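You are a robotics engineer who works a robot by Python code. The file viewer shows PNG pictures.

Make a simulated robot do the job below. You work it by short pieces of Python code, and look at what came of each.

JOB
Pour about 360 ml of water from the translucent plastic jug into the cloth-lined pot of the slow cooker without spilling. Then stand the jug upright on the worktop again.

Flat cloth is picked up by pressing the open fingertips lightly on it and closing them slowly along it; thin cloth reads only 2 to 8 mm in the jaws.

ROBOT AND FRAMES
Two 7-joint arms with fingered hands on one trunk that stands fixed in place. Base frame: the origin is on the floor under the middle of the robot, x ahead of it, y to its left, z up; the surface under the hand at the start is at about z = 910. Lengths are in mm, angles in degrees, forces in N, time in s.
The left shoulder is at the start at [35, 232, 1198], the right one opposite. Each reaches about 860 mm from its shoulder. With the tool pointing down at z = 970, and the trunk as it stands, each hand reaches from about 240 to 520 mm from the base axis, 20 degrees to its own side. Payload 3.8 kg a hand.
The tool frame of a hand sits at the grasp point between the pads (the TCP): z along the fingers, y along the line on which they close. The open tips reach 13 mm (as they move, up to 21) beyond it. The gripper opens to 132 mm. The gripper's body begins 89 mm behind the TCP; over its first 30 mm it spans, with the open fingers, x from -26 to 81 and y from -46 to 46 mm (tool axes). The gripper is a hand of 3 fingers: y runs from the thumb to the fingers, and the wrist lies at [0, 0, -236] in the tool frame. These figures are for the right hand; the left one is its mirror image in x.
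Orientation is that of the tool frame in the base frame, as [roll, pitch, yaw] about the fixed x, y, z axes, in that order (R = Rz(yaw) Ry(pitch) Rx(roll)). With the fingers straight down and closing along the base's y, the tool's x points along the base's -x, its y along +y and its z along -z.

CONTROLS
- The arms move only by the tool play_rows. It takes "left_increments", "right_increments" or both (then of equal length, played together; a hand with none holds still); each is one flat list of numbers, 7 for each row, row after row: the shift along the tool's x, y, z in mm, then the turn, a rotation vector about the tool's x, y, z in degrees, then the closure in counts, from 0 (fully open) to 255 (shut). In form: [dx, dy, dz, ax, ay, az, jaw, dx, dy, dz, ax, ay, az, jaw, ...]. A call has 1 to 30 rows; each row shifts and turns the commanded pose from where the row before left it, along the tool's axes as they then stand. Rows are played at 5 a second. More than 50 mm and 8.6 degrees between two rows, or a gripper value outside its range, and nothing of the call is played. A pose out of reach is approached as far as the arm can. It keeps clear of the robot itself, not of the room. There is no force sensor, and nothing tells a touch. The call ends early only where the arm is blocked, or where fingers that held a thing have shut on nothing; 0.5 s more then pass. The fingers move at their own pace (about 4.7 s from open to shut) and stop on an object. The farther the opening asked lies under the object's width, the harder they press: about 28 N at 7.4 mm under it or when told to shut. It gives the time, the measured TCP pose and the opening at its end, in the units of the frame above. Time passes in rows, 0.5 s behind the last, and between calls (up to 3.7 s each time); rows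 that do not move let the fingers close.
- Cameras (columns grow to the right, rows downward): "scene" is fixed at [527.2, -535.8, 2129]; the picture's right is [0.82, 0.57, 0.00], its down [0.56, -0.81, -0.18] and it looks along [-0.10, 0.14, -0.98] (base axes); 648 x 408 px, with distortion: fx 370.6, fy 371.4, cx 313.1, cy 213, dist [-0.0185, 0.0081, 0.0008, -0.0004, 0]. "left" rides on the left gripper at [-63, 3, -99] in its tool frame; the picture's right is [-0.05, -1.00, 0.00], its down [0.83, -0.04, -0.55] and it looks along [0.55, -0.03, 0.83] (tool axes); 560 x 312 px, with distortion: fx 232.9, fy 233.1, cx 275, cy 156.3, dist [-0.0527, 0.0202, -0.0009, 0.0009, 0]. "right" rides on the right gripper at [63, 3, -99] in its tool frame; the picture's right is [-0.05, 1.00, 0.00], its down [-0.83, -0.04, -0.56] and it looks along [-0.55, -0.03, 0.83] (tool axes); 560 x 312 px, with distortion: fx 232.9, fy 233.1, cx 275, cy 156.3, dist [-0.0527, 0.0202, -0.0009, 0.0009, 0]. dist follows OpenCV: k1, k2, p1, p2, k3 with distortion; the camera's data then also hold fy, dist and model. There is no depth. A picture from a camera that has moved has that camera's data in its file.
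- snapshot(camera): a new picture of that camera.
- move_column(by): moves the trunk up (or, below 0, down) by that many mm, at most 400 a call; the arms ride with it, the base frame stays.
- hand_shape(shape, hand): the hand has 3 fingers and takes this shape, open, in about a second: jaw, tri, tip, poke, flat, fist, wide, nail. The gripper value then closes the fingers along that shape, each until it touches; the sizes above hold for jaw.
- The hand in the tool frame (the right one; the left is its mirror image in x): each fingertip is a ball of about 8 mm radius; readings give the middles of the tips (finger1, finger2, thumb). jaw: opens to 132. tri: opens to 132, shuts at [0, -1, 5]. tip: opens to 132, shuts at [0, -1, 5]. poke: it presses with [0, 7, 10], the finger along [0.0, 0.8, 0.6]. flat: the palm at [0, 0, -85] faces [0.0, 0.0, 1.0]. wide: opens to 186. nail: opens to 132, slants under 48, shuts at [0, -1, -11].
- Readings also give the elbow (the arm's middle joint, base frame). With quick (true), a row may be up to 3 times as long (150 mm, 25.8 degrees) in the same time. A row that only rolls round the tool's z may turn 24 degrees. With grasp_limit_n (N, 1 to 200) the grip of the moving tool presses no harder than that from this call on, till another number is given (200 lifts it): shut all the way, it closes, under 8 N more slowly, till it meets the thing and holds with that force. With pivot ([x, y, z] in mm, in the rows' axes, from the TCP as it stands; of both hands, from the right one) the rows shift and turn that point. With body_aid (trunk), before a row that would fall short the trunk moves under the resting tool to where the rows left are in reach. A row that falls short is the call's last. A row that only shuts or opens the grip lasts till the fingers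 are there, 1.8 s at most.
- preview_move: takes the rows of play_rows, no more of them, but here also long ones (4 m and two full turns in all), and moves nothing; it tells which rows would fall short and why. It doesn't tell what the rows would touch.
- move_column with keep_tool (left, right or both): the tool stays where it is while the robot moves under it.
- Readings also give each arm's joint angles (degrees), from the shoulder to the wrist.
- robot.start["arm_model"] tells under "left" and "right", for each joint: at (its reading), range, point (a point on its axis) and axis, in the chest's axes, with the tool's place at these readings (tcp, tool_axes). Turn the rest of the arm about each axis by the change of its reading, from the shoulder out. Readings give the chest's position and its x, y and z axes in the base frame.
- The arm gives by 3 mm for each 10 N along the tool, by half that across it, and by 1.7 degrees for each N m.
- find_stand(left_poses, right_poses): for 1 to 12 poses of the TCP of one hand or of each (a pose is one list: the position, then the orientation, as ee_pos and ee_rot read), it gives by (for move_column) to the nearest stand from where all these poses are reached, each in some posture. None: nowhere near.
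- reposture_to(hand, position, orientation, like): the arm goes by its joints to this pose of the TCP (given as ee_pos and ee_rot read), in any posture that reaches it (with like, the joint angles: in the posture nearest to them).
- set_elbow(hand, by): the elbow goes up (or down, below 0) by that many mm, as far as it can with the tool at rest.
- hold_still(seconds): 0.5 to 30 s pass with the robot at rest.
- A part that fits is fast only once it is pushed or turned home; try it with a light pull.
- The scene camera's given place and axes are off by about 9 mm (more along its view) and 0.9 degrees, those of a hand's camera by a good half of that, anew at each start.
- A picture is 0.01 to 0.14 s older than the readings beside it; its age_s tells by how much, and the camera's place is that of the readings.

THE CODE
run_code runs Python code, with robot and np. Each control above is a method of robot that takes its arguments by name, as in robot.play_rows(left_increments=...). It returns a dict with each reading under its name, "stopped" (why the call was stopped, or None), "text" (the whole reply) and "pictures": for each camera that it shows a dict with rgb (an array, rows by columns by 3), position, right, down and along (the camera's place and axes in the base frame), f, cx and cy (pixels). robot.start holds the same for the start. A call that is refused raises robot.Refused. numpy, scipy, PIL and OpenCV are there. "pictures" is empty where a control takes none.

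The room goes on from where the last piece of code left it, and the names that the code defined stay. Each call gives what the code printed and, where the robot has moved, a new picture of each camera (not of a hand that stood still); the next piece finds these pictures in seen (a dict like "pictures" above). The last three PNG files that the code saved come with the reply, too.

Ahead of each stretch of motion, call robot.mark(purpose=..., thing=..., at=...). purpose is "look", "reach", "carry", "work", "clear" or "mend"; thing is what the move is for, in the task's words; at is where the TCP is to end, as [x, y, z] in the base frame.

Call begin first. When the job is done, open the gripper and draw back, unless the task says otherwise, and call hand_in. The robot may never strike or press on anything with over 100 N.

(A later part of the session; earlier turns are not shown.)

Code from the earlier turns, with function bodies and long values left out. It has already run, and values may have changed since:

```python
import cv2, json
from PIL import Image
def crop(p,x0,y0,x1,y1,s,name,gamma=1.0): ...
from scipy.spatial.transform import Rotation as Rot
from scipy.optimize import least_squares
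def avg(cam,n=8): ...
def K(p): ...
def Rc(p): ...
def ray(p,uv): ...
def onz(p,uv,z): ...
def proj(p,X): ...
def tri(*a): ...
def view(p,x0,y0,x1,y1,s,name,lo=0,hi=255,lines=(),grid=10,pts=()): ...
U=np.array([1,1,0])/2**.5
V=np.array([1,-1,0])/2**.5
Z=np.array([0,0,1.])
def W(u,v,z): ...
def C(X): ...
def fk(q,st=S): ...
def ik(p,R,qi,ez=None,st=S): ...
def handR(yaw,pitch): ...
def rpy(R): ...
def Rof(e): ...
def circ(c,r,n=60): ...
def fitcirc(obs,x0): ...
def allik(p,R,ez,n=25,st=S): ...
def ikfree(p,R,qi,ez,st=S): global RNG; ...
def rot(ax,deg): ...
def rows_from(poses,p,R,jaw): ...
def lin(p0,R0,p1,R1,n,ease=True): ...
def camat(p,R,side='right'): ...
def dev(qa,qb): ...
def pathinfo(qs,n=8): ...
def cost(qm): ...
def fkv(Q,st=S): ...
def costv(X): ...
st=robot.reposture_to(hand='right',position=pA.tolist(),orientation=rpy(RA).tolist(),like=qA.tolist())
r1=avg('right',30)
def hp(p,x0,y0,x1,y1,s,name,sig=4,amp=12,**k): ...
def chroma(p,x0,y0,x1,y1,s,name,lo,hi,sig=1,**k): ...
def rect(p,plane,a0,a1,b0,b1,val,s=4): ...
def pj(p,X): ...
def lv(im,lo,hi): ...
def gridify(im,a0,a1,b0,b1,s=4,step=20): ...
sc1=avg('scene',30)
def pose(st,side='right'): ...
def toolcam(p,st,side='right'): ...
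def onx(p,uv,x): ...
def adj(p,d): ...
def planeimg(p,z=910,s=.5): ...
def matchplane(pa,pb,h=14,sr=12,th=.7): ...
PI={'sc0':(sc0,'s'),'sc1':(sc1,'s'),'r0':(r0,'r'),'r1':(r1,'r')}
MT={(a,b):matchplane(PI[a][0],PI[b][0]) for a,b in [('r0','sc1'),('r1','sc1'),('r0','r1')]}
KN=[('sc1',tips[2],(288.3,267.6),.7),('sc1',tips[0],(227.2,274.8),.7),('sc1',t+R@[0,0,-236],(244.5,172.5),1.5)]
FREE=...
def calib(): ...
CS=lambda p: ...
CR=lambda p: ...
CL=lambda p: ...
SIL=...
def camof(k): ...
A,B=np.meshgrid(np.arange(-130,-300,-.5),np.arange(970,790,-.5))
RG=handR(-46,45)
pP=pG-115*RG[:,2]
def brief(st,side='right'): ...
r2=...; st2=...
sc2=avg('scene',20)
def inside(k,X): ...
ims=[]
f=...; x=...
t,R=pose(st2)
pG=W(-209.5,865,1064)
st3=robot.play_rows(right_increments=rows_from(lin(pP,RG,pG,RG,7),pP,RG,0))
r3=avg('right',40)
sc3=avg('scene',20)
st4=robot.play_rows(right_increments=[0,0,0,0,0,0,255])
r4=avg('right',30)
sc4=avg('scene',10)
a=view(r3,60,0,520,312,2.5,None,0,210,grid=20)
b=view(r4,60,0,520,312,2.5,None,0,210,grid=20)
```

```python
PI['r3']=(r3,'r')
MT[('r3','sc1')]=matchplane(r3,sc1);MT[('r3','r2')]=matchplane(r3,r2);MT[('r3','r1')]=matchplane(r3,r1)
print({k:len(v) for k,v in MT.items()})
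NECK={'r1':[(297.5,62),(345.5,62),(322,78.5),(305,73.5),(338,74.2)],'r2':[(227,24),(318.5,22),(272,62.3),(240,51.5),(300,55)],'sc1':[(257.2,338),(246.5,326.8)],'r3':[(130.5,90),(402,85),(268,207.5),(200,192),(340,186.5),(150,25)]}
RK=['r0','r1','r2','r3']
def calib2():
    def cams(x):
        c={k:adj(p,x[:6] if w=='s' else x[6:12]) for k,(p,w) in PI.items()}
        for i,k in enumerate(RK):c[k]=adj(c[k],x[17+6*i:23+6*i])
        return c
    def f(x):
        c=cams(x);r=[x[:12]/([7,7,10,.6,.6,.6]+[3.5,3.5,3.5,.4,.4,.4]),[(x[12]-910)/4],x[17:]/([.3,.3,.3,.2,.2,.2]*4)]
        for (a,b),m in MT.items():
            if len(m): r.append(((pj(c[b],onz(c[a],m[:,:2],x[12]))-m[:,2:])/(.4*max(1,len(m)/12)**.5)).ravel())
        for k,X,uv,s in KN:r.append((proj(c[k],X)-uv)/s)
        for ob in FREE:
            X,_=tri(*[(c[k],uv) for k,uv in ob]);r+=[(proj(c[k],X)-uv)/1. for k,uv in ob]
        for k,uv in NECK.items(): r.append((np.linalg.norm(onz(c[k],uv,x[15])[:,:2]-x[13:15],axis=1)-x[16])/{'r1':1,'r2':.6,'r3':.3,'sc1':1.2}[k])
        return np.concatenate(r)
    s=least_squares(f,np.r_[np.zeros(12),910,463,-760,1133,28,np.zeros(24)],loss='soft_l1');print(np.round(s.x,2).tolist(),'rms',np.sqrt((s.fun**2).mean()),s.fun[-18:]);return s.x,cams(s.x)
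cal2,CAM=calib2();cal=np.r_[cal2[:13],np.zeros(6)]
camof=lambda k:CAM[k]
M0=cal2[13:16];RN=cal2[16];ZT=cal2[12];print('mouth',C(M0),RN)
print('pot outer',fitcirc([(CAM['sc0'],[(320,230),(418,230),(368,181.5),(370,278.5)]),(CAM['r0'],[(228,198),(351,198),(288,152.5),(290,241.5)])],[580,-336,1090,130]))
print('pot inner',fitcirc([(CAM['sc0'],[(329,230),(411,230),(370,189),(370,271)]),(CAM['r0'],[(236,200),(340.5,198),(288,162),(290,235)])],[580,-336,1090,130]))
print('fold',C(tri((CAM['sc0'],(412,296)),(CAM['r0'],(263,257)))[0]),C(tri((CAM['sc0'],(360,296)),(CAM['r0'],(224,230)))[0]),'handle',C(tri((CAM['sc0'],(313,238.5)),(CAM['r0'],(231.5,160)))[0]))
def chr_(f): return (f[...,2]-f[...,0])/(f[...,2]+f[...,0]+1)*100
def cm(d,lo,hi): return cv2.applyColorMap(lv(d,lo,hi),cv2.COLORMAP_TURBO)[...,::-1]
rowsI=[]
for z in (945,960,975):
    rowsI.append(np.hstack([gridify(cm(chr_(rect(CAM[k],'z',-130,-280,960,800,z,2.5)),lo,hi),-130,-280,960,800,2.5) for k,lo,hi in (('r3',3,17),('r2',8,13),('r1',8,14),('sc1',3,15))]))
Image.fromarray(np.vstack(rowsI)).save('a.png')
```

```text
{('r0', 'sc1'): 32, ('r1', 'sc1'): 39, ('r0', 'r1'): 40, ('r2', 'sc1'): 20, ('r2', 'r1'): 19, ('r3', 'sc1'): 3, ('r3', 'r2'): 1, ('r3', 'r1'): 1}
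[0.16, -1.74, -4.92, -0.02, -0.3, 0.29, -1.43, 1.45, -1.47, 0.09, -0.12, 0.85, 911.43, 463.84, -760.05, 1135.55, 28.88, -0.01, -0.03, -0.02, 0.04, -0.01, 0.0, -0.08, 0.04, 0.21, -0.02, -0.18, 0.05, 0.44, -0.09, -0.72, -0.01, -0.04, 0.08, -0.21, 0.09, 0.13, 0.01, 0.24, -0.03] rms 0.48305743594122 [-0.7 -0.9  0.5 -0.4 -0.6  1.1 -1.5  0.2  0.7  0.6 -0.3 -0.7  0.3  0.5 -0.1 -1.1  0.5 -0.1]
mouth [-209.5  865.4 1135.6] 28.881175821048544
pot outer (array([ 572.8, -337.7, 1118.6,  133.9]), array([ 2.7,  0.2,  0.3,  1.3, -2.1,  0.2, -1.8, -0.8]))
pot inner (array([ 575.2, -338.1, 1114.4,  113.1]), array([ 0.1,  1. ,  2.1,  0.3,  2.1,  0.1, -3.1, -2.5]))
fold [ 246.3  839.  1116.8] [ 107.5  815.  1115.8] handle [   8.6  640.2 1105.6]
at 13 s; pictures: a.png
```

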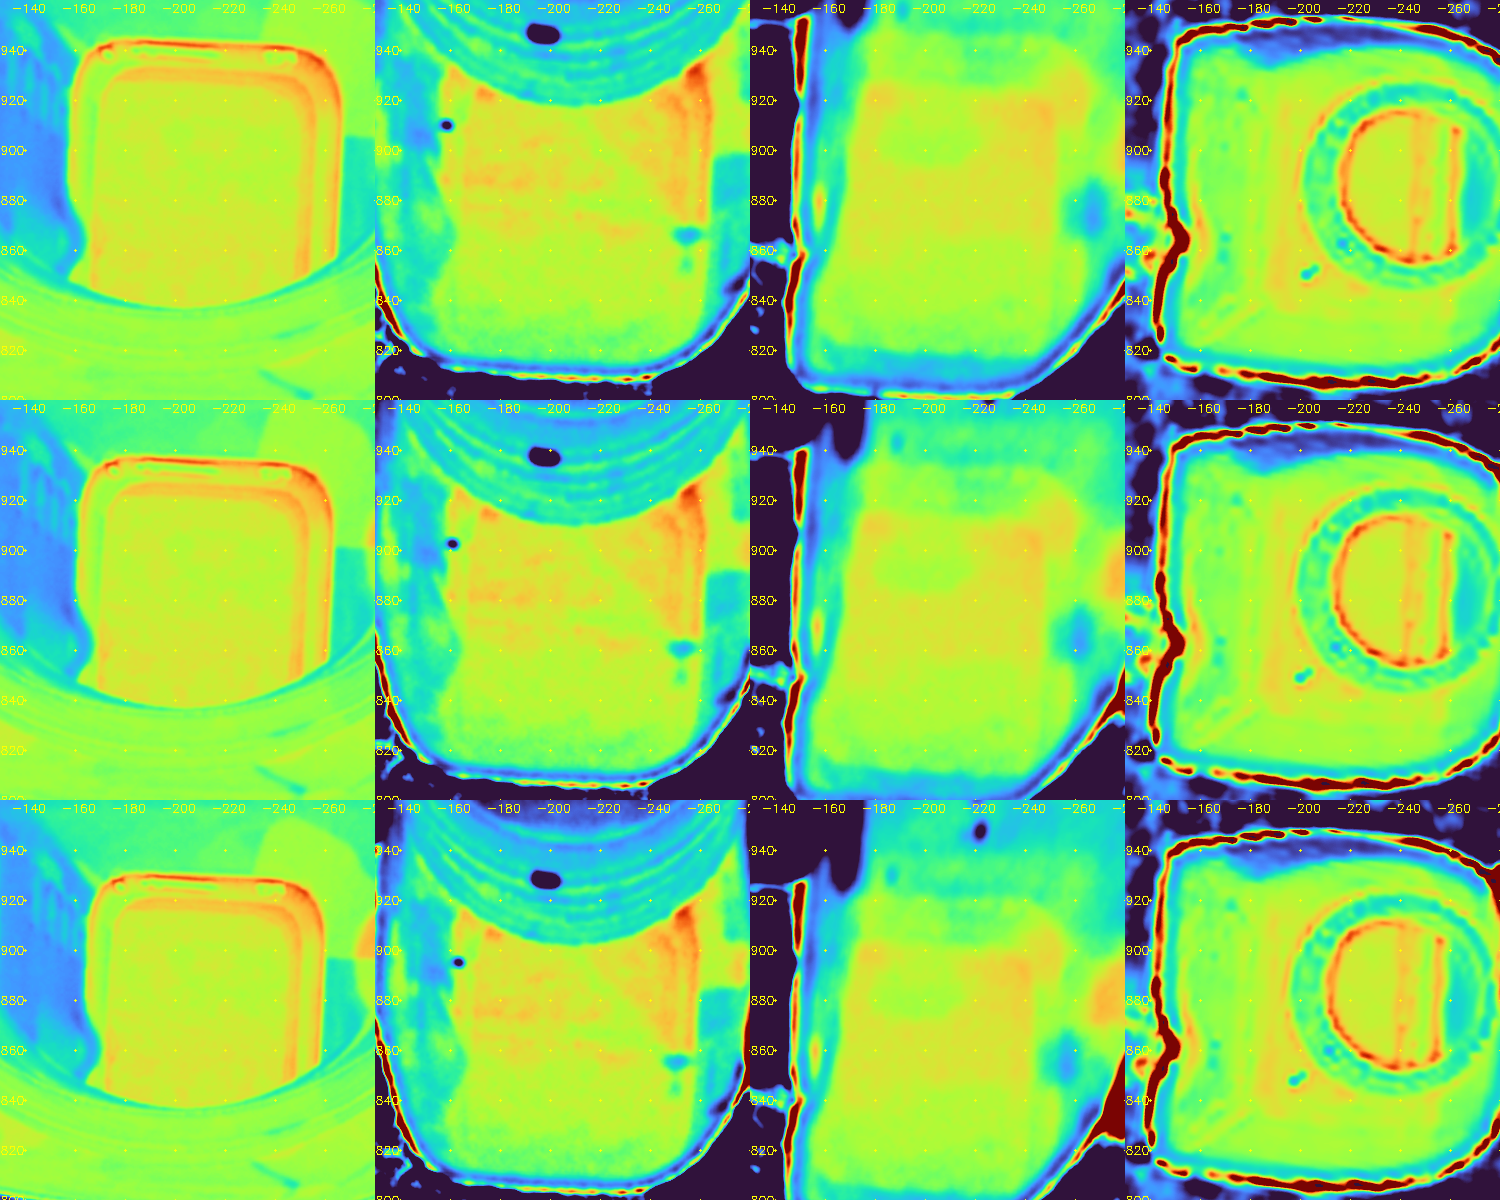

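```python
tG,RGm=pose(st4)
# jug frame: a = pouring side (+u), b = -v side, c = up ; origin = mouth centre
RJ0=np.c_[U,-V,Z];print(np.linalg.det(RJ0))
J_R=RG.T@RJ0;J_p=RG.T@(M0-pG)
LIP=np.array([RN,0,0.])
POT=np.array([575,-338.])
def jugR(psi,tilt,tw=0): return rot(Z,psi)@rot([0,1,0],tilt)@rot(Z,tw)
def tool_from(lip,RJ):
    R=RJ@J_R.T;return lip-RJ@LIP-R@J_p,R
def jug_from(p,R): return p+R@J_p,R@J_R
lip0=M0+RJ0@LIP
print(tool_from(lip0,jugR(45,0))[0],pG)
q4=np.array(st4['right_joint angles'])
for psi in (95,110,125,140):
  for tilt in (60,90,118):
    p,R=tool_from(np.r_[POT,1172 if tilt>60 else 1260],jugR(psi,tilt))
    for ez in (1100,1180,1260):
        q,e=ikfree(p,R,[30,80,0,110,-150,60,-100],ez,st4)
        print(psi,tilt,ez,q,round(e,1),C(fk(q)[2][[3,5]]).ravel())
```

```text
0.9999999999999999
[ 463.5 -759.8 1064. ] [ 463.5 -759.8 1064. ]
95 60 1100 [  66.5   51.4   -6.2  111.3 -173.9  110.  -115.4] 0.0 [-105.4  508.8 1100.8   83.7  484.1 1331.3]
95 60 1180 [  73.8   70.7  -26.8  111.7 -154.2  104.1  -93.7] 0.0 [-172.5  518.6 1180.8   83.7  484.1 1331.3]
95 60 1260 [  93.9   83.4  -57.3  112.7 -141.6   94.5  -78.2] 0.0 [-206.4  503.3 1260.7   83.7  484.1 1331.3]
95 90 1100 [  57.6   64.   -30.   119.1 -189.7   99.2 -109.5] 0.0 [-178.6  509.1 1100.7  100.4  464.5 1199. ]
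95 90 1180 [  73.1   75.7  -53.   119.8 -179.   100.5  -92.7] 0.0 [-193.7  515.8 1180.7  100.4  464.5 1199. ]
95 90 1260 [  99.7   81.1  -87.4  120.4 -169.7   99.   -76.3] 0.0 [-189.2  506.6 1260.7  100.4  464.5 1199. ]
95 118 1100 [  56.3   66.3  -38.5  119.1 -210.    91.4 -121.8] 0.0 [-190.5  507.6 1100.7  101.1  463.8 1151.1]
95 118 1180 [  74.6   75.9  -64.1  119.8 -201.3   98.5 -107.1] 0.0 [-191.9  516.2 1180.7  101.1  463.8 1151.1]
95 118 1260 [ 102.3   78.2  -99.3  120.1 -191.6  103.2  -90.9] 0.0 [-173.5  508.7 1260.7  101.1  463.8 1151.1]
110 60 1100 [  61.5   56.9   -1.   110.9 -157.3   96.4 -119.3] 0.0 [-145.8  511.  1100.8   44.8  511.2 1331.3]
110 60 1180 [  66.9   76.7  -20.7  111.2 -143.6   85.7 -100.6] 0.0 [-213.6  511.9 1180.7   44.8  511.2 1331.3]
110 60 1260 [  89.2   90.3  -54.5  112.4 -135.9   74.   -86.5] 0.0 [-245.2  492.1 1260.6   44.8  511.2 1331.3]
110 90 1100 [  48.5   69.6  -21.   120.6 -181.5   78.9 -109.2] 0.0 [-226.4  500.2 1100.7   55.9  488.  1199. ]
110 90 1180 [  62.9   82.8  -43.8  121.4 -177.1   78.8  -92.4] 0.0 [-242.3  504.1 1180.7   55.9  488.  1199. ]
110 90 1260 [  96.2   89.6  -85.8  122.4 -174.7   77.6  -75.9] 0.0 [-236.7  495.1 1260.6   55.9  488.  1198.9]
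110 118 1100 [  46.3   71.7  -29.   120.8 -206.5   71.3 -114.7] 0.0 [-238.3  496.9 1100.7   56.3  487.2 1151. ]
110 118 1180 [  64.7   83.1  -55.3  121.7 -203.4   78.2  -99.5] 0.0 [-240.8  504.6 1180.7   56.3  487.2 1151. ]
110 118 1260 [  99.8   86.8  -99.   122.2 -200.    84.4  -84. ] 0.0 [-221.7  499.6 1260.7   56.3  487.2 1151. ]
125 60 1100 [  57.7   60.3    3.8  106.6 -141.5   83.1 -129. ] 0.0 [-172.5  509.7 1100.7   14.3  547.5 1331.3]
125 60 1180 [  60.9   80.5  -15.8  106.8 -130.8   67.9 -112.8] 0.0 [-240.6  504.6 1180.7   14.3  547.5 1331.3]
125 60 1260 [  84.9   94.7  -52.6  108.1 -125.9   53.7 -100. ] 0.0 [-269.   482.5 1260.6   14.3  547.4 1331.3]
125 90 1100 [  39.9   73.   -12.1  117.7 -172.4   56.3 -112.8] 0.0 [-261.6  488.9 1100.6   18.9  522.2 1199. ]
125 90 1180 [  51.6   87.4  -33.4  118.4 -175.4   54.6  -92.7] 0.0 [-277.9  490.3 1180.6   18.9  522.2 1198.9]
125 90 1260 [  92.1   95.9  -83.9  119.8 -180.9   54.1  -72.7] 0.0 [-271.   481.7 1260.6   18.9  522.2 1198.9]
125 118 1100 [  37.    74.9  -19.2  117.9 -206.2   48.6 -106.5] 0.0 [-273.3  484.1 1100.6   19.1  521.3 1151. ]
125 118 1180 [  53.4   88.   -44.7  118.8 -209.4   56.4  -88.3] 0.0 [-276.9  490.8 1180.6   19.1  521.3 1151. ]
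125 118 1260 [  97.2   93.3  -98.6  119.7 -211.5   64.8  -72. ] 0.0 [-257.1  487.7 1260.6   19.1  521.3 1151. ]
140 60 1100 [  56.9   60.8    7.2   98.8 -125.3   74.3 -145. ] 0.0 [-178.2  509.1 1100.7   -5.8  590.3 1331.3]
140 60 1180 [  58.8   81.6  -14.2   98.9 -112.6   54.6 -133. ] 0.0 [-248.6  501.9 1180.6   -5.8  590.3 1331.3]
140 60 1260 [  84.1   95.9  -54.2  100.3 -105.    37.4 -124.8] 0.0 [-274.6  479.9 1260.6   -5.8  590.3 1331.3]
140 90 1100 [  35.3   74.3   -6.5  110.9 -156.6   34.2 -125.4] 0.0 [-278.   482.  1100.6   -7.9  564.8 1199. ]
140 90 1180 [  44.5   89.3  -27.   111.5 -172.8   29.7  -94.5] 0.0 [-294.8  482.1 1180.6   -7.9  564.8 1199. ]
140 90 1260 [  89.6   98.8  -83.5  113.1 -193.7   30.7  -61.7] 0.0 [-286.2  474.2 1260.5   -7.9  564.8 1199. ]
140 118 1100 [  32.    76.   -13.   111.1 -214.1   25.5  -92. ] 0.0 [-289.6  476.6 1100.6   -8.   563.9 1151. ]
140 118 1180 [  46.    90.   -37.8  111.9 -225.7   36.4  -67.4] 0.0 [-294.3  482.5 1180.6   -8.   563.9 1151. ]
140 118 1260 [  95.8   96.4  -99.1  113.1 -230.6   48.9  -51. ] 0.0 [-273.5  480.5 1260.6   -8.   563.9 1151. ]
at 13 s; pictures: none, as the robot has not moved
```

```python
def tool_at(lip,psi,tilt,tw):
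    RJ=jugR(psi,tilt,tw);R=RJ@J_R.T;return np.array(lip)-RJ@rot(Z,-tw)@LIP-R@J_p,R
for psi in (65,80,95,110):
  for tilt,tw in ((60,10),(90,25),(90,35),(105,35),(105,45),(118,45),(118,55)):
    p,R=tool_at(np.r_[POT,1180 if tilt>60 else 1260],psi,tilt,tw)
    for ez in (1180,1270):
        q,e=ikfree(p,R,[30,80,0,110,-150,60,-100],ez,st4)
        print(psi,tilt,tw,ez,q,round(e,1),C(fk(q)[2][[3,5]]).ravel())
```

```text
65 60 10 1180 [ 113.2   73.4  -78.5  101.2 -131.2  115.   -66.6] 16.7 [-141.1  496.4 1306.6  154.2  480.2 1351.2]
65 60 10 1270 [ 118.    72.8  -84.3  101.  -127.9  115.   -64.3] 6.2 [-137.4  490.3 1321.4  159.4  474.4 1354.7]
65 90 25 1180 [ 122.7   64.5 -104.6   97.9 -127.9  115.   -82.6] 16.1 [ -91.7  482.2 1331.   201.9  479.6 1274.1]
65 90 25 1270 [ 125.6   63.6 -108.    98.4 -125.3  115.   -80.8] 7.1 [ -88.3  476.4 1341.4  203.7  473.6 1276.3]
65 90 35 1180 [ 122.2   64.3 -101.    93.4 -122.7  115.   -92.1] 15.1 [ -90.4  482.1 1330.8  206.8  491.8 1298.7]
65 90 35 1270 [ 124.8   63.7 -104.    93.8 -120.3  115.   -90.8] 6.7 [ -88.   477.1 1340.   208.5  486.4 1301.5]
65 105 35 1180 [ 129.5   55.2 -117.3   89.2 -121.2  115.   -96.2] 15.5 [ -46.2  457.7 1355.1  239.1  483.9 1269.3]
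65 105 35 1270 [ 131.3   54.9 -119.3   90.3 -119.3  115.   -95.1] 7.8 [ -46.2  453.1 1362.5  237.8  478.2 1271.9]
65 105 45 1180 [ 129.6   53.4 -116.4   82.4 -115.2  115.  -105.6] 15.0 [ -36.6  453.8 1355.8  251.8  498.8 1290.5]
65 105 45 1270 [ 131.3   53.4 -118.1   83.6 -113.5  115.  -104.7] 7.6 [ -37.8  449.9 1362.6  250.   493.3 1293.5]
65 118 45 1180 [ 132.2   44.5 -128.3   78.4 -113.9  115.  -109.8] 15.8 [   5.1  429.6 1361.2  278.4  492.5 1257.1]
65 118 45 1270 [ 133.7   44.8 -129.3   80.5 -112.7  115.  -108.8] 8.2 [   1.5  426.6 1368.5  273.9  486.4 1260.6]
65 118 55 1180 [ 131.5   40.8 -129.7   68.6 -107.2  115.  -120.3] 16.6 [  23.2  421.6 1355.8  296.5  511.2 1273.9]
65 118 55 1270 [ 133.2   41.6 -130.6   71.5 -106.1  115.  -119. ] 8.4 [  17.4  419.5 1364.2  290.8  504.4 1277.6]
80 60 10 1180 [  85.3   70.4  -38.4  106.4 -148.6  115.   -90.6] 7.5 [-150.6  518.  1216.7  113.3  482.1 1352.9]
80 60 10 1270 [  99.9   77.   -59.4  106.7 -137.1  109.7  -80.4] 0.0 [-167.7  506.7 1270.7  117.4  478.  1356.6]
80 90 25 1180 [  93.7   71.7  -64.3  108.2 -152.7  115.  -105.7] 14.0 [-143.5  515.1 1238.6  150.5  473.9 1275.2]
80 90 25 1270 [ 103.7   72.3  -76.9  108.4 -145.8  115.   -99.1] 0.1 [-138.3  508.  1271.4  157.6  465.2 1278.1]
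80 90 35 1180 [  99.1   71.2  -67.6  103.5 -143.3  115.  -111.5] 13.5 [-135.6  511.5 1257.   159.2  484.7 1299.8]
80 90 35 1270 [ 105.9   71.4  -76.   103.5 -138.4  115.  -107.4] 1.3 [-131.7  505.6 1279.3  165.2  477.5 1303.3]
80 105 35 1180 [ 110.4   68.8  -87.   103.1 -146.6  115.  -113.2] 19.5 [-115.5  501.5 1290.1  181.7  473.3 1272.5]
80 105 35 1270 [ 117.4   67.6  -96.   103.3 -140.9  115.  -108.4] 6.3 [-108.1  492.1 1313.7  187.1  464.7 1274.1]
80 105 45 1180 [ 116.    66.   -92.    96.7 -136.6  115.  -118.3] 17.1 [ -98.8  492.8 1309.3  199.7  483.4 1293.1]
80 105 45 1270 [ 120.2   65.2  -97.4   97.1 -132.8  115.  -115.6] 6.4 [ -94.7  485.8 1324.2  202.9  476.4 1295.3]
80 118 45 1180 [ 124.2   59.9 -108.6   95.4 -136.9  115.  -118. ] 18.4 [ -67.6  474.9 1335.7  222.2  472.6 1261.8]
80 118 45 1270 [ 127.5   58.8 -112.8   96.3 -133.3  115.  -115.4] 8.3 [ -63.6  467.1 1348.3  223.1  465.3 1263.1]
80 118 55 1180 [ 126.8   55.5 -111.9   87.4 -127.9  115.  -124.4] 16.3 [ -45.   463.  1345.3  245.4  484.3 1276.9]
80 118 55 1270 [ 129.1   55.  -114.6   88.6 -125.3  115.  -122.9] 7.8 [ -44.4  457.5 1354.4  244.3  477.9 1279.2]
95 60 10 1180 [  74.5   69.1  -22.   108.1 -148.   105.6 -105.2] 0.0 [-165.1  519.2 1180.8   75.8  496.6 1356.5]
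95 60 10 1270 [  96.9   84.6  -57.7  109.2 -132.4   92.   -88.7] 0.0 [-210.7  499.7 1270.7   75.8  496.6 1356.5]
95 90 25 1180 [  75.3   70.8  -39.3  113.7 -160.5  106.9 -122.1] 0.0 [-167.8  519.  1180.8  111.4  473.7 1278.1]
95 90 25 1270 [ 101.1   80.7  -74.9  114.6 -147.    98.5 -104.7] 0.0 [-186.1  504.5 1270.7  111.4  473.7 1278.1]
95 90 35 1180 [  77.5   67.4  -36.3  108.8 -156.4  111.5 -133. ] 0.0 [-148.   520.  1180.8  122.2  482.8 1303.6]
95 90 35 1270 [ 101.    78.5  -70.6  109.7 -140.1  101.3 -115.7] 0.0 [-174.2  506.1 1270.7  122.2  482.8 1303.6]
95 105 35 1180 [  79.3   66.2  -43.5  111.5 -169.1  113.5 -139.8] 0.0 [-137.2  520.1 1180.8  140.5  461.  1274.7]
95 105 35 1270 [ 102.8   75.2  -76.4  112.2 -152.2  107.2 -120.7] 0.0 [-154.9  507.7 1270.8  140.5  461.  1274.7]
95 105 45 1180 [  86.    66.6  -49.2  106.1 -160.8  115.  -143.8] 8.3 [-127.8  518.9 1205.9  154.4  473.6 1294.3]
95 105 45 1270 [ 103.1   72.   -73.   106.7 -147.   111.1 -130.5] 0.0 [-137.   508.1 1270.8  158.3  468.3 1296.7]
95 118 45 1180 [  84.8   64.9  -52.8  107.8 -174.1  115.  -151.3] 16.0 [-120.   519.2 1195.5  165.9  461.9 1262.2]
95 118 45 1270 [ 104.9   69.4  -79.9  108.6 -157.2  115.  -134.3] 0.3 [-120.9  507.3 1272.   172.8  451.2 1264.5]
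95 118 55 1180 [ 103.1   67.   -75.5  101.7 -155.3  115.  -144.6] 20.4 [-108.9  508.3 1264.4  187.6  472.  1279. ]
95 118 55 1270 [ 113.2   66.6  -88.7  102.2 -146.8  115.  -137.1] 5.1 [-102.6  497.  1299.6  193.9  461.7 1280.9]
110 60 10 1180 [  68.9   74.5  -17.3  106.6 -136.5   89.1 -114. ] 0.0 [-201.3  514.4 1180.7   40.5  525.3 1356.5]
110 60 10 1270 [  93.8   90.6  -56.7  107.9 -125.3   73.1 -100. ] 0.0 [-243.9  489.9 1270.6   40.5  525.3 1356.5]
110 90 25 1180 [  67.7   77.6  -32.5  115.7 -153.5   88.  -127.2] 0.0 [-213.4  512.  1180.7   68.9  494.  1278. ]
110 90 25 1270 [  98.2   88.6  -73.6  116.9 -146.5   78.6 -110.7] 0.0 [-230.2  494.5 1270.6   68.9  494.  1278. ]
110 90 35 1180 [  71.5   73.9  -30.9  111.4 -148.5   94.8 -139.1] 0.0 [-190.5  516.3 1180.7   81.7  500.  1303.6]
110 90 35 1270 [  98.4   85.9  -69.3  112.5 -138.2   83.1 -123.5] 0.0 [-215.6  498.5 1270.7   81.7  500.  1303.6]
110 105 35 1180 [  72.5   73.8  -37.3  116.3 -162.    96.1 -142. ] 0.0 [-187.   516.8 1180.7   93.7  474.2 1274.7]
110 105 35 1270 [ 100.1   83.9  -74.7  117.3 -152.4   88.8 -124.6] 0.0 [-204.1  501.2 1270.7   93.7  474.2 1274.7]
110 105 45 1180 [  76.2   69.3  -36.3  111.8 -159.3  103.4 -152.8] 0.0 [-159.6  519.6 1180.8  112.8  476.6 1296.6]
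110 105 45 1270 [ 100.6   80.2  -71.2  112.7 -146.1   94.5 -135.5] 0.0 [-183.8  504.8 1270.7  112.8  476.6 1296.6]
110 118 45 1180 [  77.    69.5  -43.3  115.7 -171.2  104.  -155. ] 0.0 [-157.6  519.7 1180.8  122.5  456.1 1264.4]
110 118 45 1270 [ 102.1   78.3  -77.5  116.5 -158.4   99.1 -136.6] 0.0 [-172.3  506.3 1270.7  122.5  456.1 1264.4]
110 118 55 1180 [  80.2   64.7  -42.9  110.7 -170.5  111.  -165. ] 0.0 [-128.4  519.9 1180.8  146.2  457.3 1281.4]
110 118 55 1270 [ 102.9   74.1  -75.   111.5 -153.9  105.1 -146. ] 0.0 [-148.4  508.  1270.8  146.2  457.3 1281.4]
at 13 s; pictures: none, as the robot has not moved
```

```python
for psi in (120,135,150):
  for tilt,tw in ((60,0),(80,10),(90,20),(90,30),(105,30),(105,40),(118,40),(118,50)):
    p,R=tool_at(np.r_[POT,1180 if tilt>60 else 1260],psi,tilt,tw)
    o=[]
    for ez in (1180,1260,1330):
        q,e=ikfree(p,R,[30,80,0,110,-150,60,-100],ez,st4);o.append(q[[0,2,4,5,6]].round())
    print(psi,tilt,tw,*o)
from scipy.interpolate import PchipInterpolator
def path(keys,n,ease=.5):
    keys=np.array(keys,float);s=np.arange(len(keys));f=PchipInterpolator(s,keys)
    ss=np.linspace(0,s[-1],300);P=[tool_at(k[:3],*k[3:]) for k in f(ss)]
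    d=[0]+[max(np.linalg.norm(a[0]-b[0])/5,np.degrees(Rot.from_matrix(a[1].T@b[1]).magnitude()))+1e-9 for a,b in zip(P[:-1],P[1:])]
    L=np.cumsum(d);t=np.arange(1,n+1)/n;t=(1-ease)*t+ease*(3*t**2-2*t**3)
    Kk=f(np.interp(t*L[-1],L,ss));return [tool_at(k[:3],*k[3:]) for k in Kk],Kk
k0=[*lip0,45,0,0]
for psi in (110,125,135):
  for tws in ((0,10,20,30,40),(0,15,30,40,50)):
    keys=[k0,[*(lip0+[0,0,60]),45,0,0],[*W(-60,760,1290),80,25,0],[*POT,1270,psi,60,tws[0]],[*POT,1210,psi,80,tws[1]],[*POT,1185,psi,90,tws[2]],[*POT,1175,psi,105,tws[3]],[*POT,1175,psi,120,tws[4]]]
    P,Kk=path(keys,30,0)
    pv=robot.preview_move(right_increments=rows_from(P,pG,RG,255));print(psi,tws,pv['text'].split('\n')[0],Kk[-12:,4])
```

```text
120 60 0 [  63.  -17. -135.   74. -108.] [  86.  -53. -130.   60.  -95.] [ 139. -116. -130.   49.  -83.]
120 80 10 [  57.  -28. -152.   65. -111.] [  89.  -70. -152.   58.  -94.] [ 138. -129. -157.   51.  -78.]
120 90 20 [  60.  -28. -152.   71. -126.] [  90.  -68. -150.   63. -110.] [ 136. -124. -153.   56.  -95.]
120 90 30 [  65.  -27. -145.   78. -139.] [  91.  -64. -140.   68. -125.] [ 133. -116. -140.   58. -112.]
120 105 30 [  64.  -32. -160.   78. -139.] [  92.  -70. -157.   72. -123.] [ 132. -118. -157.   66. -108.]
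120 105 40 [  69.  -32. -155.   87. -151.] [  94.  -66. -149.   79. -135.] [ 129. -110. -146.   71. -122.]
120 118 40 [  69.  -38. -168.   87. -150.] [  95.  -73. -163.   83. -134.] [ 128. -114. -160.   78. -120.]
120 118 50 [  74.  -39. -166.   96. -161.] [  97.  -70. -157.   91. -145.] [ 126. -107. -151.   84. -132.]
135 60 0 [  59.  -14. -119.   58. -125.] [  84.  -53. -114.   42. -115.] [ 143. -124. -115.   28. -104.]
135 80 10 [  50.  -22. -139.   44. -125.] [  86.  -69. -146.   34. -104.] [ 144. -138. -163.   28.  -77.]
135 90 20 [  52.  -21. -140.   50. -138.] [  86.  -66. -145.   40. -119.] [ 143. -134. -158.   32.  -97.]
135 90 30 [  58.  -22. -133.   60. -152.] [  87.  -62. -132.   47. -138.] [ 139. -126. -137.   36. -122.]
135 105 30 [  55.  -24. -151.   56. -146.] [  87.  -66. -155.   49. -127.] [ 141. -130. -163.   43. -108.]
135 105 40 [  61.  -25. -145.   67. -159.] [  89.  -63. -144.   57. -143.] [ 136. -121. -148.   49. -127.]
135 118 40 [  59.  -29. -161.   65. -153.] [  90.  -69. -163.   60. -136.] [ 137. -125. -168.   56. -119.]
135 118 50 [  65.  -31. -158.   76. -164.] [  92.  -67. -155.   69. -148.] [ 132. -116. -156.   63. -133.]
150 60 0 [  60.  -15.  -97.   51. -151.] [  86.  -58.  -82.   33. -151.] [ 140. -125.  -60.   18. -163.]
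150 80 10 [  50.  -22. -110.   29. -156.] [  87.  -73. -115.   13. -139.] [ 142. -141. -206.    6.  -39.]
150 90 20 [  50.  -20. -116.   33. -164.] [  85.  -68. -122.   18. -146.] [ 144. -139. -168.    9.  -91.]
150 90 30 [  56.  -20. -113.   46. -175.] [  86.  -64. -109.   30. -165.] [ 141. -131. -115.   16. -150.]
150 105 30 [  49.  -19. -134.   35. -164.] [  83.  -65. -147.   24. -138.] [ 146. -139. -177.   20.  -99.]
150 105 40 [  55.  -19. -130.   48. -174.] [  85.  -62. -133.   35. -157.] [ 143. -131. -147.   25. -134.]
150 118 40 [  49.  -20. -151.   41. -162.] [  84.  -65. -163.   35. -137.] [ 146. -138. -181.   33. -110.]
150 118 50 [  55.  -22. -147.   54. -173.] [  86.  -63. -152.   45. -153.] [ 141. -129. -162.   39. -133.]
110 (0, 10, 20, 30, 40) every row is in reach [ 65.8  71.3  76.3  81.1  85.4  89.6  94.5  99.6 104.8 109.8 114.9 120. ]
110 (0, 15, 30, 40, 50) every row is in reach [ 69.4  74.   78.2  82.2  85.4  88.7  93.4  98.8 104.2 109.5 114.7 120. ]
125 (0, 10, 20, 30, 40) every row is in reach [ 63.9  69.7  75.   80.   84.5  88.8  93.7  99.  104.3 109.5 114.8 120. ]
125 (0, 15, 30, 40, 50) every row is in reach [ 67.7  72.7  77.1  81.3  84.7  88.1  92.7  98.1 103.7 109.2 114.6 120. ]
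135 (0, 10, 20, 30, 40) right hand would fall short: row 30 (row 30: joint 5 at its end (1 is at the shoulder); short by 5.0 mm and 5.0 degrees; another posture of the arm reaches the last pose; with body_aid the robot looks for a place from which the rows are in reach) [ 61.3  67.6  73.3  78.5  83.4  87.8  92.7  98.2 103.7 109.1 114.6 120. ]
135 (0, 15, 30, 40, 50) every row is in reach [ 65.5  71.   75.7  80.1  83.9  87.3  91.7  97.3 103.1 108.8 114.4 120. ]
at 13 s; pictures: scene
```

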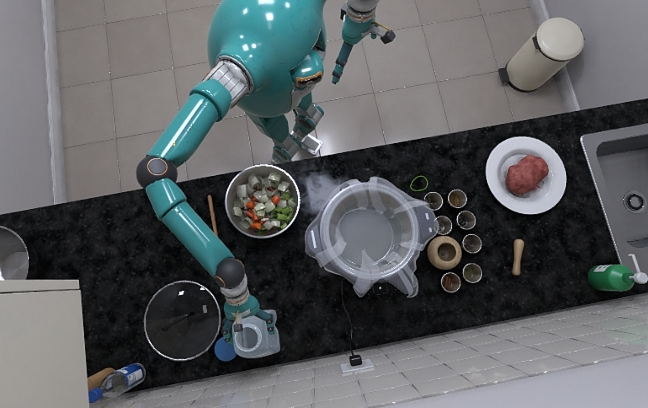

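```python
BOX=np.array([[a,b,c] for a in np.linspace(-62,62,5) for b in np.linspace(-82,56,5) for c in np.linspace(-225,-50,8)]+[[36*np.cos(t),36*np.sin(t),0] for t in np.arange(0,6.28,.5)])
def clear(P,show=True):
    for i,(p,R) in enumerate(P):
        o,RJ=jug_from(p,R);X=np.r_[BOX@RJ.T+o,np.array([[0,-66,8],[0,-72,-48],[0,-50,-100],[26,-46,-120],[-26,-46,-120],[81,0,-100],[0,-40,-236]])@R.T+p];c=C(X)
        r=np.linalg.norm(X[:,:2]-POT,axis=1)
        dc=np.hypot(np.maximum(0,r-190),np.maximum(0,X[:,2]-1120)).min()
        dp=np.linalg.norm(np.maximum(0,np.c_[abs(c[:,0]-72)-25,800-c[:,1],c[:,2]-1125]),axis=1).min()
        if show:print(i,'tcp',C(p),'zmin %.0f vmax %.0f umin %.0f cooker %.0f plug %.0f'%(c[:,2].min(),c[:,1].max(),c[:,0].min(),dc,dp))
k1=[*W(-40,735,1300),78,35,0]
P1,Kk=path([k0,[*(lip0+W(0,-4,50)),45,0,0],[*(lip0+W(35,-50,125)),54,10,0],k1],18,.8)
clear(P1)
k2=[*(POT+[-25,-35]),1275,112,62,0]
P2,Kk=path([k1,[*W(55,700,1300),96,49,0],k2],12);clear(P2)
```

```text
0 tcp [-209.5  864.9 1069.8] zmin 916 vmax 947 umin -271 cooker 160 plug 184
1 tcp [-209.6  864.3 1079.8] zmin 926 vmax 947 umin -272 cooker 161 plug 184
2 tcp [-209.7  863.2 1093.4] zmin 940 vmax 946 umin -272 cooker 164 plug 184
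3 tcp [-209.6  861.4 1110.2] zmin 957 vmax 944 umin -272 cooker 164 plug 185
4 tcp [-208.2  857.1 1129. ] zmin 975 vmax 940 umin -272 cooker 161 plug 186
5 tcp [-204.4  848.8 1148.5] zmin 992 vmax 934 umin -275 cooker 155 plug 186
6 tcp [-198.6  838.3 1168.2] zmin 1010 vmax 926 umin -278 cooker 149 plug 180
7 tcp [-190.5  826.5 1187.7] zmin 1027 vmax 919 umin -281 cooker 144 plug 172
8 tcp [-179.9  815.5 1203.1] zmin 1040 vmax 914 umin -281 cooker 138 plug 162
9 tcp [-168.4  806.5 1214.6] zmin 1050 vmax 911 umin -280 cooker 133 plug 152
10 tcp [-156.5  798.9 1224.1] zmin 1059 vmax 910 umin -277 cooker 129 plug 141
11 tcp [-144.5  792.2 1232.3] zmin 1067 vmax 910 umin -273 cooker 123 plug 132
12 tcp [-132.9  786.3 1239.3] zmin 1074 vmax 911 umin -267 cooker 118 plug 123
13 tcp [-122.1  781.3 1245.2] zmin 1081 vmax 912 umin -261 cooker 112 plug 115
14 tcp [-112.3  777.1 1250. ] zmin 1086 vmax 913 umin -254 cooker 106 plug 108
15 tcp [-104.2  773.7 1253.8] zmin 1091 vmax 914 umin -249 cooker 102 plug 102
16 tcp [ -98.1  771.3 1256.5] zmin 1095 vmax 914 umin -244 cooker 99 plug 98
17 tcp [ -94.5  769.9 1258. ] zmin 1097 vmax 915 umin -241 cooker 97 plug 96
0 tcp [ -84.2  769.4 1259.5] zmin 1099 vmax 917 umin -232 cooker 91 plug 88
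1 tcp [ -70.4  768.6 1261.6] zmin 1103 vmax 921 umin -218 cooker 85 plug 77
2 tcp [ -53.7  767.3 1264.2] zmin 1107 vmax 925 umin -202 cooker 76 plug 64
3 tcp [ -35.1  765.3 1267.2] zmin 1113 vmax 928 umin -182 cooker 67 plug 50
4 tcp [ -15.5  762.2 1270.5] zmin 1119 vmax 930 umin -161 cooker 61 plug 37
5 tcp [   4.1  757.8 1274. ] zmin 1126 vmax 930 umin -138 cooker 54 plug 23
6 tcp [  23.2  752.1 1276.7] zmin 1132 vmax 929 umin -115 cooker 49 plug 9
7 tcp [  41.7  746.2 1276.8] zmin 1136 vmax 926 umin -92 cooker 43 plug 11
8 tcp [  58.9  740.  1274.9] zmin 1138 vmax 922 umin -70 cooker 37 plug 13
9 tcp [  73.9  733.8 1272.2] zmin 1139 vmax 917 umin -50 cooker 34 plug 14
10 tcp [  86.   728.  1269.3] zmin 1140 vmax 911 umin -33 cooker 30 plug 15
11 tcp [  94.8  723.2 1266.9] zmin 1140 vmax 907 umin -21 cooker 26 plug 15
at 13 s; pictures: none, as the robot has not moved
```

```python
cur=(pG,RG);LOG=[]
def go(P,purpose,thing,jaw=255,n=25,**k):
    global cur,st,rr,ss
    rows=rows_from(P,*cur,jaw)
    pv=robot.preview_move(right_increments=rows)
    if 'every row is in reach' not in pv['text']: print('NOT PLAYED',pv['text']);return
    robot.mark(purpose=purpose,thing=thing,at=[float(a) for a in P[-1][0]])
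    st=robot.play_rows(right_increments=rows,**k);cur=P[-1];brief(st)
    p,R=pose(st);print(' err',p-cur[0],np.degrees(Rot.from_matrix(R@cur[1].T).as_rotvec()).round(2).tolist(),list(st['pictures']))
    rr=avg('right',n);ss=avg('scene',n);LOG.append((st,rr,ss,cur))
go(P1,'carry','translucent plastic jug')
a=view(r4,100,0,440,270,3,None,0,210,grid=20);b=view(rr,100,0,440,270,3,None,0,210,grid=20)
Image.fromarray(np.hstack([a,b])).save('a.png')
_=chroma(rr,170,20,390,220,6,'c.png',3,17)
```

```text
None 17.1 pos [478.0, -610.1, 1257.1] [ -93.4  769.4 1257.1] rot [134.7, -35.8, 17.4] open 92.5 
 tips [[11.7, 53.2, 6.2], [-11.9, 54.9, 5.9], [-0.4, -56.6, 4.3]] 
 q [-4.7, 109.2, 39.9, 96.7, -114.4, 79.3, -77.4] elbow [-337.8  429.3 1282.9] chest [-3.1, -0.9, 1170.4]
 err [ 0.4  1.1 -0.9] [-0.21, 0.03, 0.04] []
at 17 s; pictures: scene, right, c.png
```

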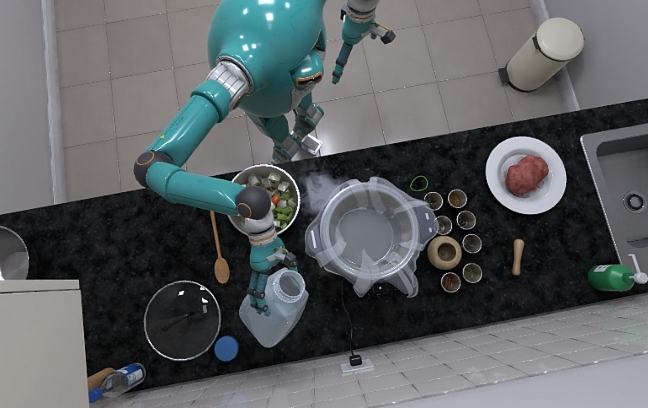

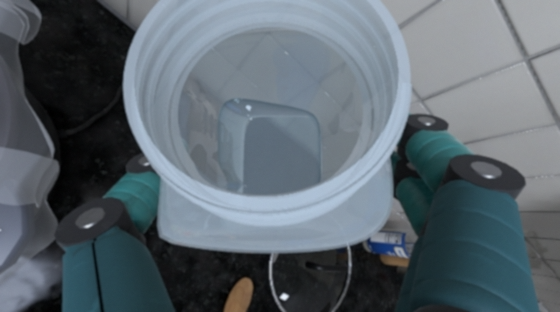

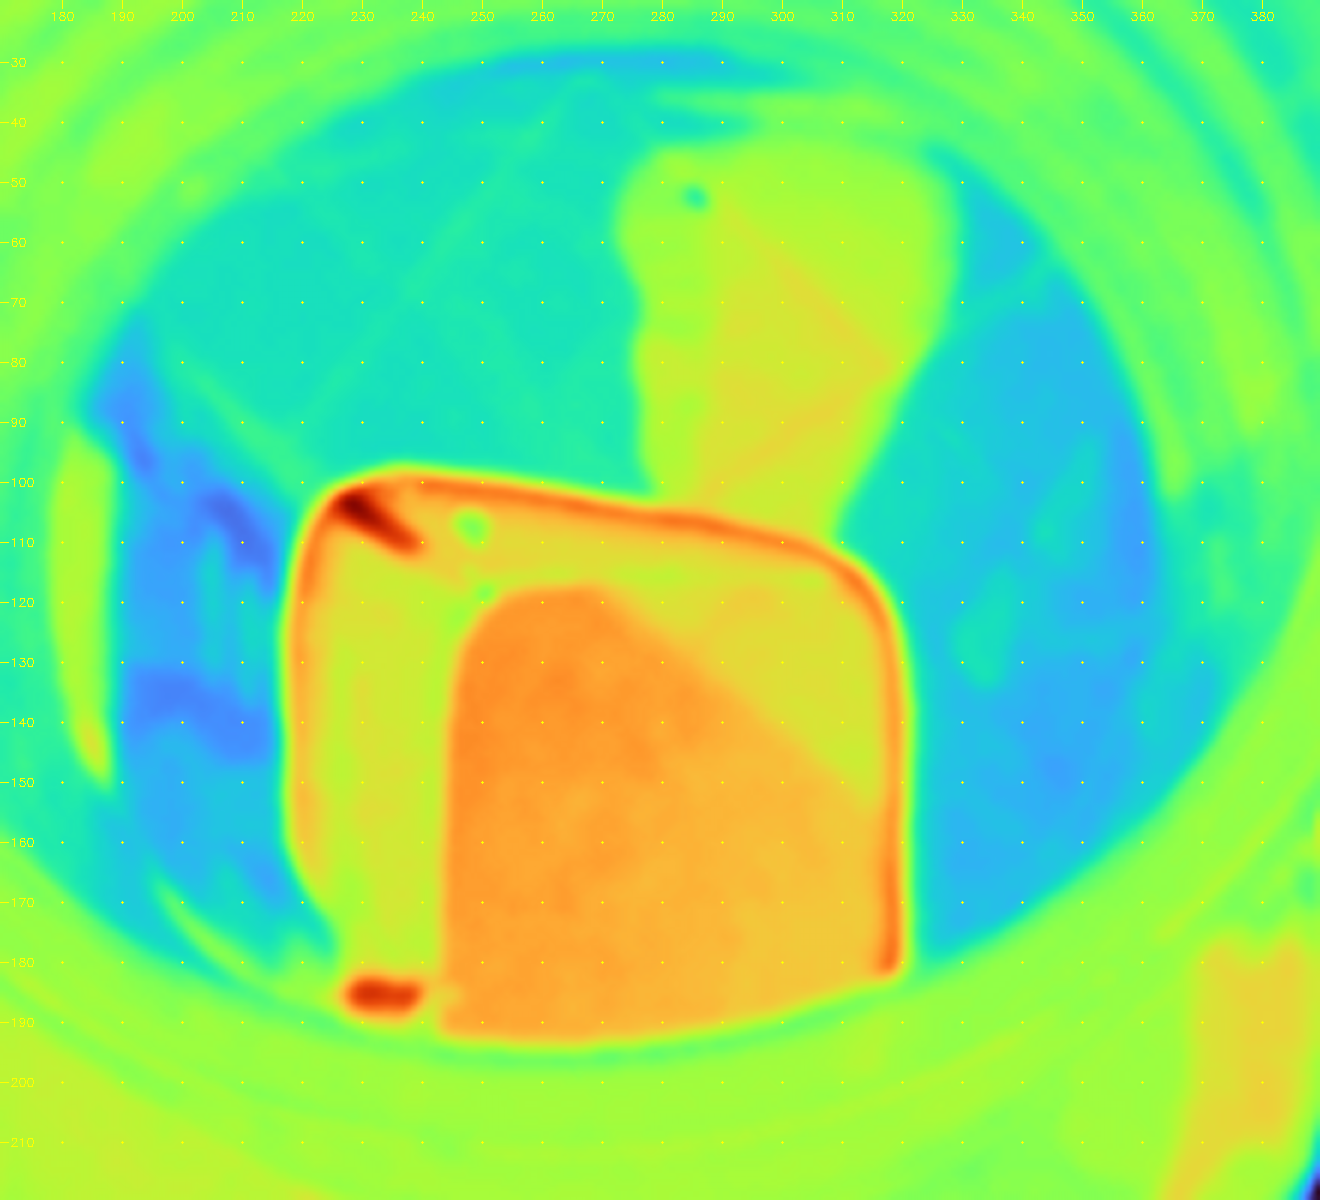

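```python
r5,st5,sc5=rr,st,ss
view(r4,110,0,430,265,4,'a.png',70,220,grid=20);view(r5,110,0,430,265,4,'b.png',70,220,grid=20)
_=view(sc5,230,240,320,355,10,'c.png',30,200)
```

```text
at 17 s; pictures: a.png, b.png, c.png
```

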